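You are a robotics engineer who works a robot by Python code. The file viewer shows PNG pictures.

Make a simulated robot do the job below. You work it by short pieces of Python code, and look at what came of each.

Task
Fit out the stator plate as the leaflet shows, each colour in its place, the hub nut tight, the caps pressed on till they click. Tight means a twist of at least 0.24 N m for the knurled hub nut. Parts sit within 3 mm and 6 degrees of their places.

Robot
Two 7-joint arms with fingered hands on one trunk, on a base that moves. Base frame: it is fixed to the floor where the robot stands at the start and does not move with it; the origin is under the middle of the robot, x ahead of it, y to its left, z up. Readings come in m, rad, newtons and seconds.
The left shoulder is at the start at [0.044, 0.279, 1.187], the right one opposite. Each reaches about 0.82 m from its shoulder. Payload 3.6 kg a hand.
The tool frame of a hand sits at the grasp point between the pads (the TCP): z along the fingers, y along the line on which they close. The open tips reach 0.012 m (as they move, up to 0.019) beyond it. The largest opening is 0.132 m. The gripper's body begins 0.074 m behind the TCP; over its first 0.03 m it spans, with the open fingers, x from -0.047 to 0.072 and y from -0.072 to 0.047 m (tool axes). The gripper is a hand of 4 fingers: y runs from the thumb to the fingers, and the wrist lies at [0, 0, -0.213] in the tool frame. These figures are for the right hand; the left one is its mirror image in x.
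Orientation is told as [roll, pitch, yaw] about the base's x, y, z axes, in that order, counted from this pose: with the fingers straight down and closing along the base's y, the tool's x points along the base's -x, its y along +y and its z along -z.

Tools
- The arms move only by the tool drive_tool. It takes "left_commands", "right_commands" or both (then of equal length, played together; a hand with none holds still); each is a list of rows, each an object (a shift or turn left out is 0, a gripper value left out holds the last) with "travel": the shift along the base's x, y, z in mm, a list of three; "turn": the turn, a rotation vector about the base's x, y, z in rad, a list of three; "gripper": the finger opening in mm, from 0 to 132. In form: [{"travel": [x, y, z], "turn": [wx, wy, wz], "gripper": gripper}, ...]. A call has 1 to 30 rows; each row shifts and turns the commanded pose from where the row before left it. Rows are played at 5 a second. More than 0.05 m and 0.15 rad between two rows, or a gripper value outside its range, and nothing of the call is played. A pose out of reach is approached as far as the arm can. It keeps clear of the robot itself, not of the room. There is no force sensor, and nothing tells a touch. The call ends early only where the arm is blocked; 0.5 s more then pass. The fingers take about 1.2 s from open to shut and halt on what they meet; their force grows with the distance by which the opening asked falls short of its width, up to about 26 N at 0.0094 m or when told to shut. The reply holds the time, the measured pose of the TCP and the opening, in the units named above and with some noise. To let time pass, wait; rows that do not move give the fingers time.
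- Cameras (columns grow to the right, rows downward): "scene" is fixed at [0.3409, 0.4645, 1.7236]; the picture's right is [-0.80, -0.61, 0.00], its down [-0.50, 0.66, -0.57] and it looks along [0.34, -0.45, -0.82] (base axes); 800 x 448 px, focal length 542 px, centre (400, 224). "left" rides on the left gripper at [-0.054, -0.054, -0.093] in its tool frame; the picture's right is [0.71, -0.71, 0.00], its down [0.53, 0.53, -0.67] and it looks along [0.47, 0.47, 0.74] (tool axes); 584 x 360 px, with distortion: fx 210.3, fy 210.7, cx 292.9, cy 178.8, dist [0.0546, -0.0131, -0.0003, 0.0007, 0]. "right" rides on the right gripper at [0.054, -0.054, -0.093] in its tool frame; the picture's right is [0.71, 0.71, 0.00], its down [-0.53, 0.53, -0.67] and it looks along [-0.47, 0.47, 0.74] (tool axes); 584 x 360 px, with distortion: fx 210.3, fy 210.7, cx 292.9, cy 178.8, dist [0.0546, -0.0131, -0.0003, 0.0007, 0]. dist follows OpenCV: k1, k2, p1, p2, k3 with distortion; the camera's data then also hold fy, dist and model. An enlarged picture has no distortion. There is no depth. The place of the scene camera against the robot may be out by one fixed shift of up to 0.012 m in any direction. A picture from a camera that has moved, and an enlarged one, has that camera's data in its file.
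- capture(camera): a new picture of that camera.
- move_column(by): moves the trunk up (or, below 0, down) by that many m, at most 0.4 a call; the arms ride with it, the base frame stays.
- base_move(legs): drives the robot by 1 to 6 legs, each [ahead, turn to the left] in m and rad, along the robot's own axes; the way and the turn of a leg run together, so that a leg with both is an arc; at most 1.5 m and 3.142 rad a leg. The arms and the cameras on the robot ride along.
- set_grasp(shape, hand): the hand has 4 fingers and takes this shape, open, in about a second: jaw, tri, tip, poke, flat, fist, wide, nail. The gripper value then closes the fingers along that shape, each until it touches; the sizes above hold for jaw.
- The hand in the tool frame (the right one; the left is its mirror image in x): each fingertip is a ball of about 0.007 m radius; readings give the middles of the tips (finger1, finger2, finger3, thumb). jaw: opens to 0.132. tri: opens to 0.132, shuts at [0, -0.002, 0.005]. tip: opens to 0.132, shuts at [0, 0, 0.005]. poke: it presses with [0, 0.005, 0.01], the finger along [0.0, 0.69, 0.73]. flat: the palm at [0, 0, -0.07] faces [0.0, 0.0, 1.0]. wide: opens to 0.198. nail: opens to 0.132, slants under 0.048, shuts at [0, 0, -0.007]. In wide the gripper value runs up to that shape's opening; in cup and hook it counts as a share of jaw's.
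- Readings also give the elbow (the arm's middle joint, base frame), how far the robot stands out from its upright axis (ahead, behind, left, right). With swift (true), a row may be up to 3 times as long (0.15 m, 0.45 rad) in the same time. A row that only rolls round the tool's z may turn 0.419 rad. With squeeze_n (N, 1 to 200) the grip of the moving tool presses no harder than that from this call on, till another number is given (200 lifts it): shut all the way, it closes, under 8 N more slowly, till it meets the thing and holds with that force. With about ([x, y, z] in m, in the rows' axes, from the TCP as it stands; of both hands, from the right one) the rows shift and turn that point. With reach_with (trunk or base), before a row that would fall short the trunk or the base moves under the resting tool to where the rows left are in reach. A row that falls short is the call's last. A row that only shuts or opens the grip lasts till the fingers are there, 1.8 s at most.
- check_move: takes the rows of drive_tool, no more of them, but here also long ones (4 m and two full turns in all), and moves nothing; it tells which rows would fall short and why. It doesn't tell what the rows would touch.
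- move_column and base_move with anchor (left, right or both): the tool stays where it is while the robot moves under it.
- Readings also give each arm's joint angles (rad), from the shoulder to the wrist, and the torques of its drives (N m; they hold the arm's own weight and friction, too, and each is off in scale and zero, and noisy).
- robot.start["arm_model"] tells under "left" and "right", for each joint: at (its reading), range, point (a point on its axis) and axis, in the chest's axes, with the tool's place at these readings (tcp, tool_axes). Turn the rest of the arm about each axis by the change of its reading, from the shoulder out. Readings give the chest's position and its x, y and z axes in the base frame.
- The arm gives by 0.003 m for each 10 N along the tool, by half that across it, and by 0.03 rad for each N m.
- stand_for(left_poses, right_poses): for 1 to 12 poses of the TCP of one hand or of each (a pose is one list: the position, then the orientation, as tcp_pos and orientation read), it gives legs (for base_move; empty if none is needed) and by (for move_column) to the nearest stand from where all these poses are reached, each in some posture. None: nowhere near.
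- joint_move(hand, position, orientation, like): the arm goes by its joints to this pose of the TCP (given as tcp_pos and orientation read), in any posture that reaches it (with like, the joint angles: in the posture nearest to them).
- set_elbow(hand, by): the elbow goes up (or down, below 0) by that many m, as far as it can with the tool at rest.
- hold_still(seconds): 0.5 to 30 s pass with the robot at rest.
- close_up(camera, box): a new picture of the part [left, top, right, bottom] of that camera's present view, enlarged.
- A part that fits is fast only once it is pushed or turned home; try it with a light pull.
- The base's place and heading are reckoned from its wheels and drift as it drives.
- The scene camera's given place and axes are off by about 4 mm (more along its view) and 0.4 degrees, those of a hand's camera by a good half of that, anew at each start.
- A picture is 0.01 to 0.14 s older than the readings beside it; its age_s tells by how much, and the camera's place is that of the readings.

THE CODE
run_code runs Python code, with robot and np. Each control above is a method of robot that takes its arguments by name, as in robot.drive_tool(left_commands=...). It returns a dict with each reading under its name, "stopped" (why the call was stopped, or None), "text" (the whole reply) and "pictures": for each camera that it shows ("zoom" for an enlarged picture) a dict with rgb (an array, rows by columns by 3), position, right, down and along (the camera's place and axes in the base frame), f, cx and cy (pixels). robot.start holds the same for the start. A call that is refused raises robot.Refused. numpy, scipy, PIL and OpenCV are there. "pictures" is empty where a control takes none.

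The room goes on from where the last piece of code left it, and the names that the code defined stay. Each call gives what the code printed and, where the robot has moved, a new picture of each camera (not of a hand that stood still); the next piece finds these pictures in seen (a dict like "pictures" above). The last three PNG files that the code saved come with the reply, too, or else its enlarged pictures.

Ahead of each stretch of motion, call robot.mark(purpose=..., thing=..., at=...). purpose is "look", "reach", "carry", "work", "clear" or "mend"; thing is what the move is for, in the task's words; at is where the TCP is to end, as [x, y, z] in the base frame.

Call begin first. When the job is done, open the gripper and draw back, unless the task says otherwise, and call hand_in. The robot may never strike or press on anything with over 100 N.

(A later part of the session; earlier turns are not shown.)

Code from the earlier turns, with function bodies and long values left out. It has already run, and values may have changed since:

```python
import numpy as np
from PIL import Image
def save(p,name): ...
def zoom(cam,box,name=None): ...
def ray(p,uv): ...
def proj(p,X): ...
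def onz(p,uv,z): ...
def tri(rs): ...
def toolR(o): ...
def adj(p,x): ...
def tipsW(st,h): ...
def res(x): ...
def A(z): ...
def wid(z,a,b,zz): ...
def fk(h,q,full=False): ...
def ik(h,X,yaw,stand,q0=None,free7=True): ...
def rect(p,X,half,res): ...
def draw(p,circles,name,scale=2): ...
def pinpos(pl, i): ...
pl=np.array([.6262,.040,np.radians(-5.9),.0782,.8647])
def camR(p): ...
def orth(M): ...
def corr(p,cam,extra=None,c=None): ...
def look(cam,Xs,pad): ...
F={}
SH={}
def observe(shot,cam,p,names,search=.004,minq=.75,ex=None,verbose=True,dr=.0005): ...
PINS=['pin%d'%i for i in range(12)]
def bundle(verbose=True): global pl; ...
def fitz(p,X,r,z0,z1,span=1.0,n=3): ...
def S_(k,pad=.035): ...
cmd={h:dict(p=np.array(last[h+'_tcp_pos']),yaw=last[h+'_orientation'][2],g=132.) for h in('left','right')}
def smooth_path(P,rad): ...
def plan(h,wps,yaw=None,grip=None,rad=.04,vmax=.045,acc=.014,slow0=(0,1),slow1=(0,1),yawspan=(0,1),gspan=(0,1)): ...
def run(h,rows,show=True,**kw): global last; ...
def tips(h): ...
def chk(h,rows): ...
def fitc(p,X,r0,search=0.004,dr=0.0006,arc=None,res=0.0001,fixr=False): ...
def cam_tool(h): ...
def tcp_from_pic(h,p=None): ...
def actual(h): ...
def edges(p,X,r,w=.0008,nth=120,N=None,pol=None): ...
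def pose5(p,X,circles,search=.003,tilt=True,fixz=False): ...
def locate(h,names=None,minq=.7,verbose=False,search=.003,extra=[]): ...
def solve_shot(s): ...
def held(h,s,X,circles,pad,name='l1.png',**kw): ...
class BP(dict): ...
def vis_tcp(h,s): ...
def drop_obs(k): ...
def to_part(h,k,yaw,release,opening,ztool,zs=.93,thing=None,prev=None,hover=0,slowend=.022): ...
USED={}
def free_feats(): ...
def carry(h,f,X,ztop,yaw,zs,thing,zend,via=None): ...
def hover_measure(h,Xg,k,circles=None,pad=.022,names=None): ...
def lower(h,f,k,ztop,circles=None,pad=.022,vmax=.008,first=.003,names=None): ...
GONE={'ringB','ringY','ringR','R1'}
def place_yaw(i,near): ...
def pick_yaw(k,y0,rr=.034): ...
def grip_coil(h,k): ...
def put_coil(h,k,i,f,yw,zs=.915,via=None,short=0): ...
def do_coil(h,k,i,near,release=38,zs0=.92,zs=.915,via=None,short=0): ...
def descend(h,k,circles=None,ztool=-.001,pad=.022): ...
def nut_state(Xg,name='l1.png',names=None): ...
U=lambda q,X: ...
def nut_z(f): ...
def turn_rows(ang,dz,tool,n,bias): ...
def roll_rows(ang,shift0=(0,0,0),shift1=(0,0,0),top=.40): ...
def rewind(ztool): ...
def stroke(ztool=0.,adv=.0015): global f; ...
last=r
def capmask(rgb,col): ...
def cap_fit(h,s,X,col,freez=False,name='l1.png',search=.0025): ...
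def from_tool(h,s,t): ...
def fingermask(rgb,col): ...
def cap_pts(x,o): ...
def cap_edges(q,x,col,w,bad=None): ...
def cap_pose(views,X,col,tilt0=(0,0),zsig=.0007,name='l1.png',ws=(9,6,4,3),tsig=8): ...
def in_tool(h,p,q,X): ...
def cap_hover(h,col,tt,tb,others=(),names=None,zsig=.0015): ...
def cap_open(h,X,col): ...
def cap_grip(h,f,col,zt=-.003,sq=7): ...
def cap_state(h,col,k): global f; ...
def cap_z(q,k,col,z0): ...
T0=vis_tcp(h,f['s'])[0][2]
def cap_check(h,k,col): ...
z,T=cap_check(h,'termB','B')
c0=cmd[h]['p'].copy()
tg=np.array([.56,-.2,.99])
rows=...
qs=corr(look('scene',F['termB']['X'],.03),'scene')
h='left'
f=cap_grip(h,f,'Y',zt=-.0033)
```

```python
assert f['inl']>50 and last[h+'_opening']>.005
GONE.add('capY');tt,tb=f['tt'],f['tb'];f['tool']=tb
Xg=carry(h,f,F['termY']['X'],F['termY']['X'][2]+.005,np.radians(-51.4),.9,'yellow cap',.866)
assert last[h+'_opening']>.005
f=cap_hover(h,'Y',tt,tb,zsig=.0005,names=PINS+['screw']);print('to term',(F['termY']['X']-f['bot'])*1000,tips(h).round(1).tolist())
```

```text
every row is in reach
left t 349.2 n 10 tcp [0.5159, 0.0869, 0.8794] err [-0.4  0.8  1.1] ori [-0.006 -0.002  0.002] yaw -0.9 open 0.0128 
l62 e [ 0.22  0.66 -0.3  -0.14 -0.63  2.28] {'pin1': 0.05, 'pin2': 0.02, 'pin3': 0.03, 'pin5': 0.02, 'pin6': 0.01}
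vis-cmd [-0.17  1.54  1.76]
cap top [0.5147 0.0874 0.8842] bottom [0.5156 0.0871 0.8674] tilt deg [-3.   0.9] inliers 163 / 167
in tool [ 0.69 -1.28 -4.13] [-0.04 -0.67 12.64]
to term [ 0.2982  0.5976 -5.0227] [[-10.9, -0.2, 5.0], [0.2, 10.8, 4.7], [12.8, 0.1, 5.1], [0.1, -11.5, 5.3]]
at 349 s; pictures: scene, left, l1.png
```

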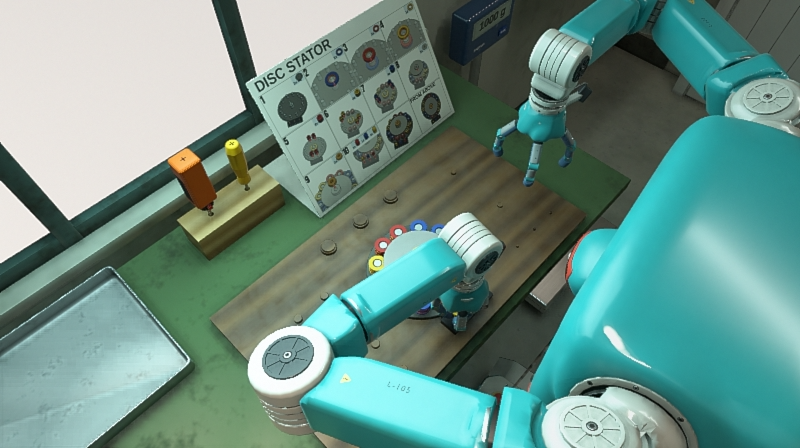

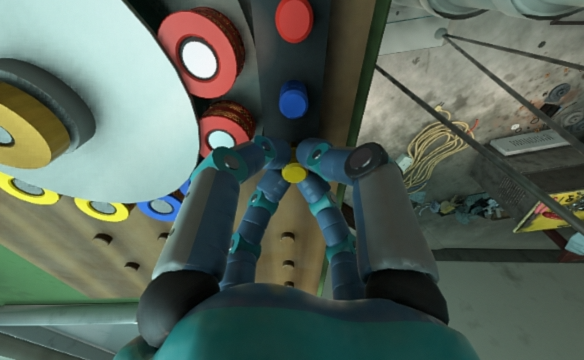

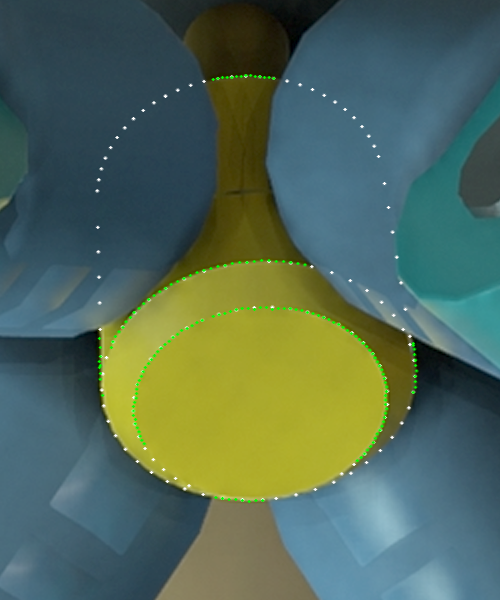

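```python
n=f['N'];wv=np.cross(n,[0,0,1.]);T=vis_tcp(h,f['s'])[0];db=np.cross(wv,f['bot']-T)
d=(F['termY']['X']-f['bot']-db)*1000;print(wv,d)
robot.mark(purpose='work',thing='yellow cap',at=[.5159,.0877,.865])
rest=d[2]-10-5+3
run(h,[{'travel':[d[0]*.6,d[1]*.6,-1.5],'turn':(wv*.6).tolist()},{'travel':[d[0]*.4,d[1]*.4,-1.5],'turn':(wv*.4).tolist()}]+[{'travel':[0,0,rest*w]} for w in(.16,.2,.2,.2,.15,.09)],squeeze_n=9);print(tips(h).round(1).tolist())
s=locate(h,names=PINS+['screw'],minq=.6)
```

```text
[ 0.0151  0.0517 -0.    ] [ 0.9516  0.4067 -5.0438]
left t 351.3 n 8 tcp [0.5169, 0.0872, 0.866] err [-0.4  0.7  7.7] ori [-0.027  0.035 -0.001] yaw -0.9 open 0.0135 
[[-8.0, -0.1, 3.9], [-0.3, 9.0, 3.7], [9.9, 0.0, 1.9], [0.0, -9.6, 3.6]]
l63 e [ 0.29 -0.14 -0.32 -0.19  0.01  2.9 ] {'pin2': 0.11, 'pin3': 0.08, 'pin6': 0.04}
at 356 s; pictures: scene, left, 1237_zoom.png, 1238_zoom.png, 1239_zoom.png
```

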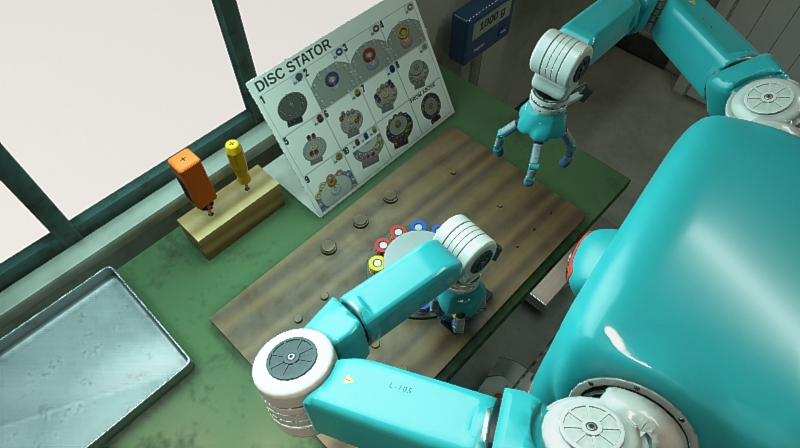

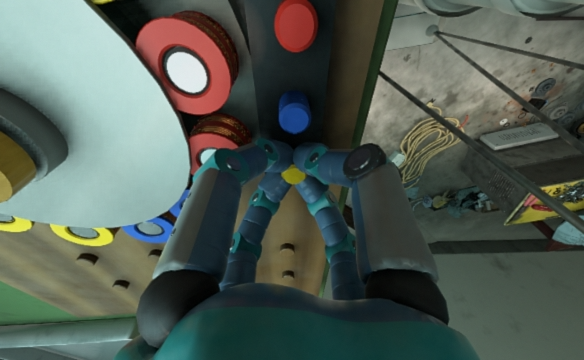

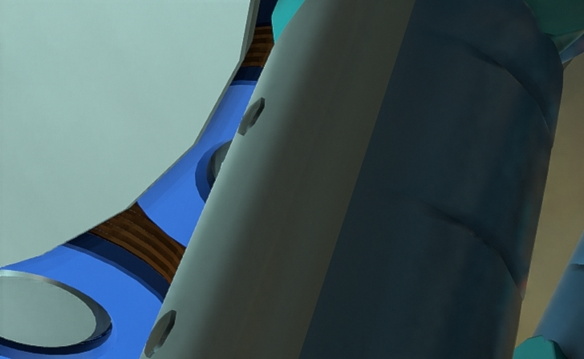

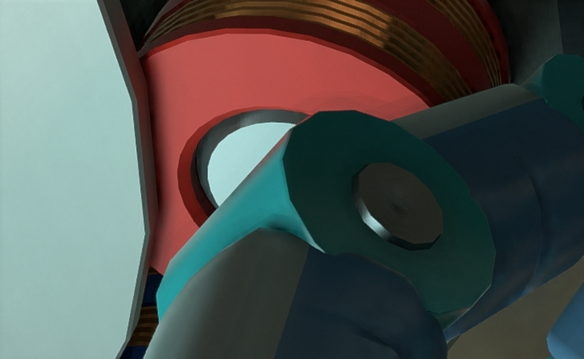

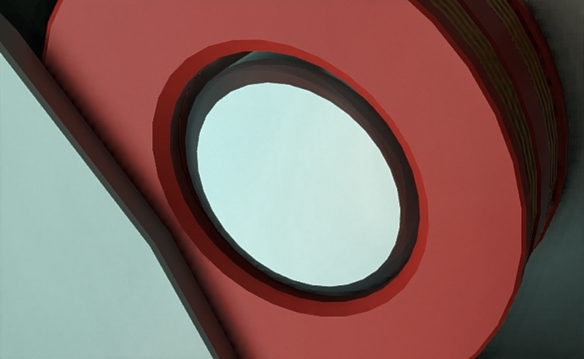

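```python
def both(h,s=None):
    s=s or locate(h,names=PINS+['screw'],minq=.6);T=vis_tcp(h,s)[0]
    print('vis-cmd',((T-cmd[h]['p'])*1000).round(2),'hand z',round(T[2]*1000,2),'torques',last[h+'_joint torques'])
    ims=[];zz=[]
    for k,col in(('termB','B'),('termY','Y')):
        q=corr(look(h,F[k]['X'],.012),h,SH[s]['e']);z=cap_z(q,k,col,.8695);zz.append(z)
        ims.append(draw(q,[(np.r_[F[k]['X'][:2],z],.006),(np.r_[F[k]['X'][:2],z-.01655],.00745)],None,1))
    Image.fromarray(np.hstack(ims)).save('l1.png');return T,zz
T0,zz=both(h,s)
```

```text
vis-cmd [-1.09  0.23  7.32] hand z 865.58 torques [8.88, 3.09, 2.36, 1.31, -0.29, -0.31, 0.17]
cap top on axis 869.45 n 235
cap top on axis 869.23 n 66
at 360 s; pictures: l1.png
```

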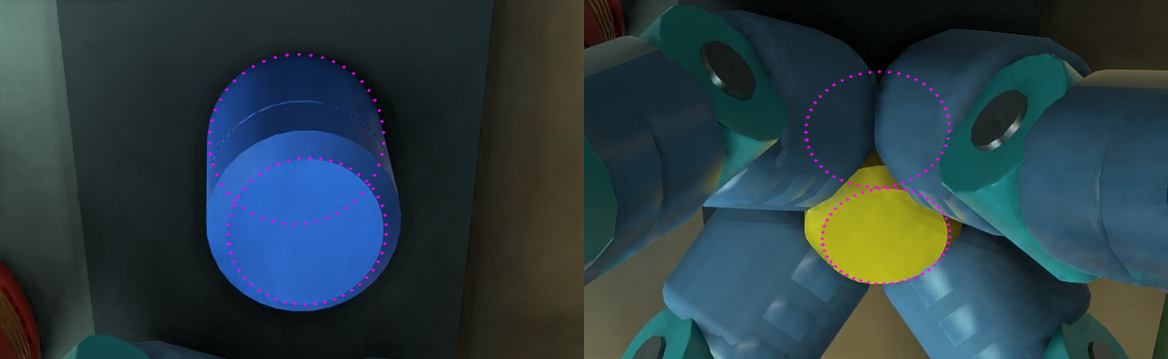

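```python
run(h,[{'travel':[0,0,4]},{'travel':[0,0,3.2]}]);T,zz=both(h);print('hand rose',(T[2]-T0[2])*1000)
```

```text
left t 363.3 n 2 tcp [0.5161, 0.0882, 0.8665] err [-1.2  1.7  1. ] ori [-0.031  0.041 -0.001] yaw -0.9 open 0.0122 
l64 e [-0.25 -0.46  0.36 -0.19  0.09  2.89] {'pin2': 0.01, 'pin3': 0.06, 'pin6': 0.06}
vis-cmd [-0.35  1.15  0.64] hand z 866.1 torques [12.69, 3.62, 5.92, 2.14, -0.33, -0.09, 0.15]
cap top on axis 869.63 n 215
cap top on axis 869.54 n 46
hand rose 0.5234167133093548
at 370 s; pictures: scene, l1.png
```

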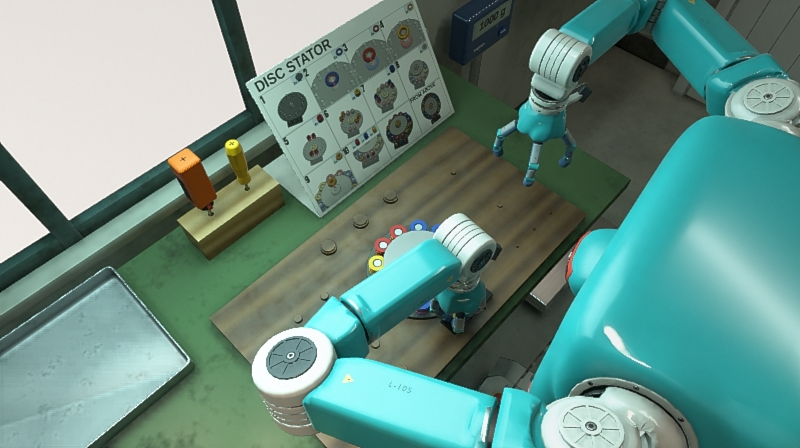

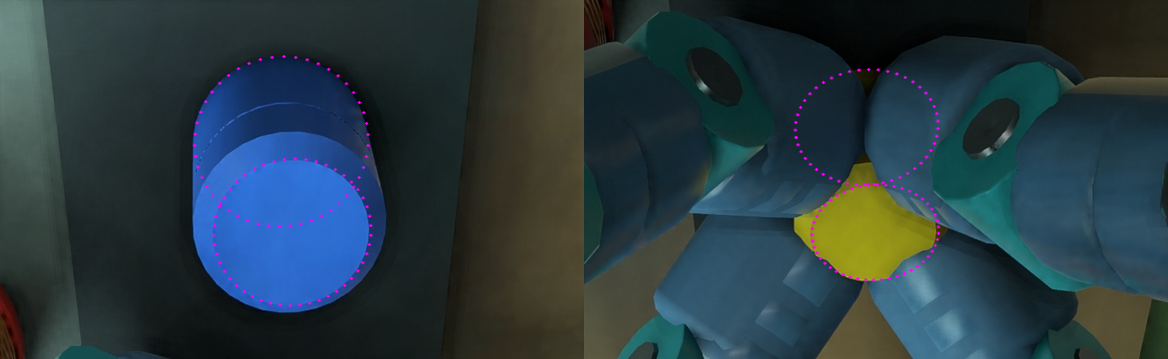

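```python
c0=cmd[h]['p'].copy();cmd[h]['g']=22;tg=np.array([.70,.33,1.0])
rows=plan(h,[[c0[0],c0[1],.915],tg],grip=100,rad=[(.028,.06)],slow0=(.012,.012),gspan=(.25,.95))
for r_ in rows[2:6]: r_['turn']=(-wv/4).tolist()
rows=[{'gripper':22}]+rows
assert chk(h,rows);robot.mark(purpose='clear',thing='yellow cap',at=tg.tolist());run(h,rows)
qs=corr(look('scene',[F['hub']['X'],F['termB']['X']+[.06,0,0]],.1),'scene');save(qs,'l1.png')
q2=corr(look('scene',F['termB']['X'],.03),'scene');save(q2,'l2.png')
for k in 'RBY':cap_z(q2,'term'+k,k,.8693)
for i in range(12):
    g=fitc(qs,F['pin%d'%i]['X']+[0,0,.001],.016,search=.002);print(i,USED['pin%d'%i],((g['X']-F['pin%d'%i]['X'])*1000).round(2),round(g['q'],2))
q3=corr(look('scene',F['screw']['X'],.03),'scene')
g=fitc(q3,np.r_[pl[:2],.8993],.0177,search=.002);print('nut',(g['X'][:2]-pl[:2])*1000,g['q'])
g=fitc(qs,np.r_[pl[:2],.8754],.0678,search=.002);print('rotor',(g['X'][:2]-pl[:2])*1000,g['q'])
a=robot.start['pictures']['scene']['rgb'].astype(int);b=robot.capture(camera='scene')['pictures']['scene']['rgb'].astype(int)
Image.fromarray(np.clip(np.abs(a-b)*3,0,255).astype(np.uint8)).save('l3.png')
```

```text
every row is in reach
left t 376.8 n 12 tcp [0.7, 0.3291, 1.0015] err [ 0.  -0.9  1.5] ori [-0.001  0.002  0.003] yaw -0.9 open 0.0989 
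cap top on axis 869.1 n 245
cap top on axis 869.05 n 195
cap top on axis 868.98 n 214
0 R1 [0.21 0.2  1.  ] 0.59
1 Y1 [0.3  0.24 1.  ] 0.73
2 Y2 [ 0.03 -0.25  1.  ] 0.76
3 B1 [-0.11 -0.08  1.  ] 0.75
4 B2 [-0.11  0.19  1.  ] 0.73
5 R3 [0.25 0.21 1.  ] 0.71
6 R4 [-0.   -0.21  1.  ] 0.7
7 Y3 [-0.08  0.02  1.  ] 0.7
8 Y4 [-0.25 -0.31  1.  ] 0.73
9 B3 [-0.16 -0.33  1.  ] 0.67
10 B4 [ 0.28 -0.59  1.  ] 0.66
11 R2 [ 0.25 -0.01  1.  ] 0.66
nut [-0.0804  0.0056] 0.9895833333333334
rotor [ 0.083  -0.5325] 0.9583333333333334
at 377 s; pictures: scene, left, l1.png, l2.png, l3.png
```

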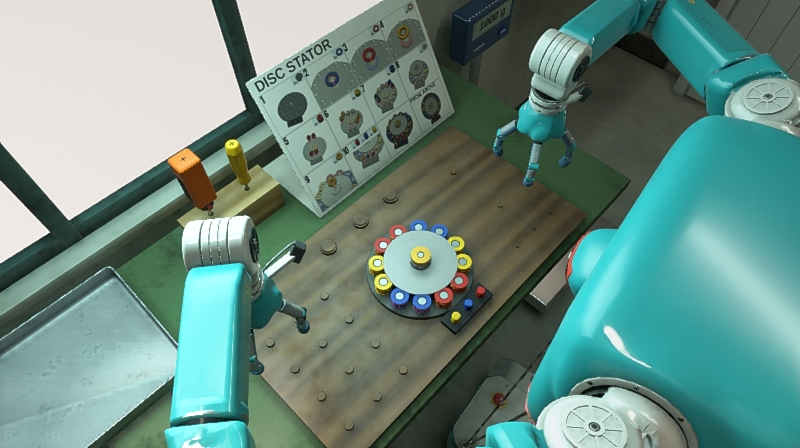

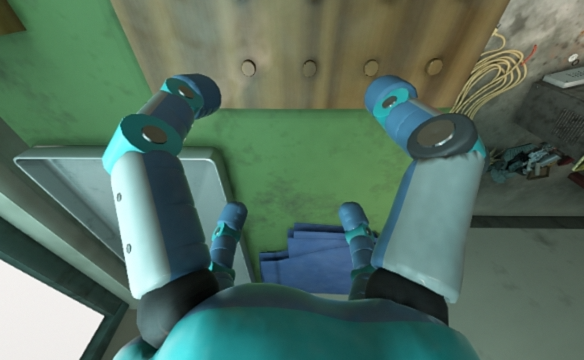

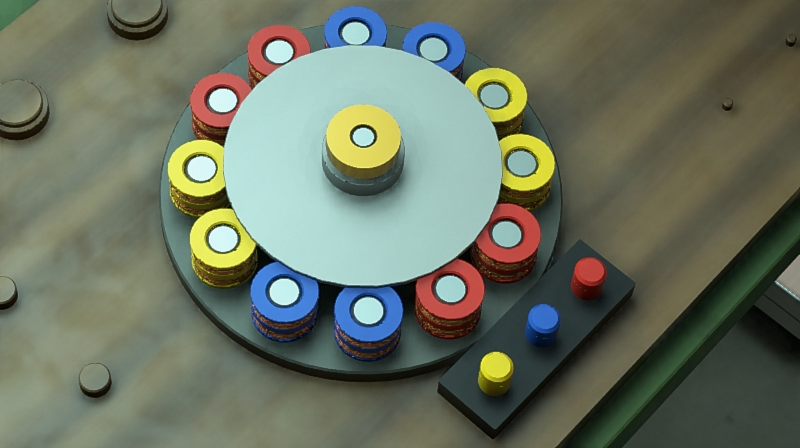

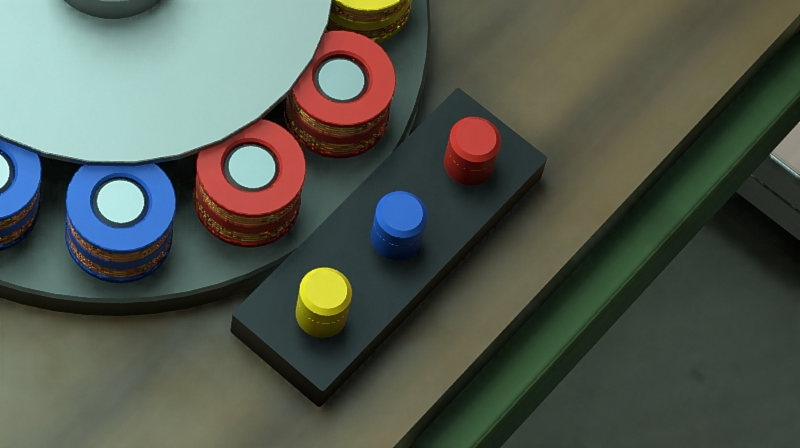

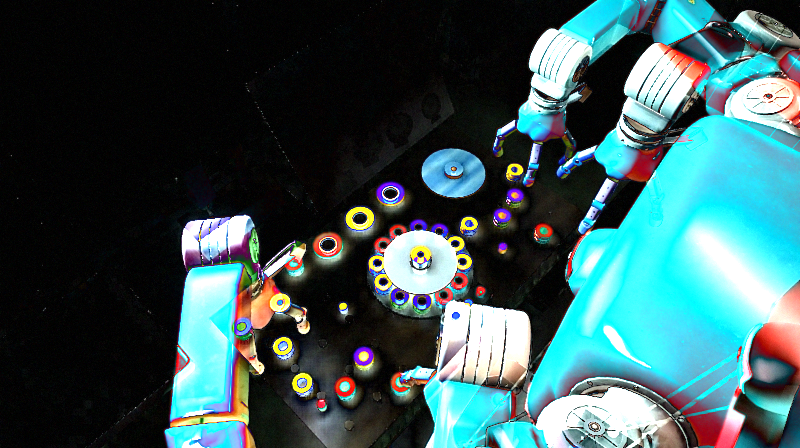

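Request:
hand_in()

```text
Handed in.
```

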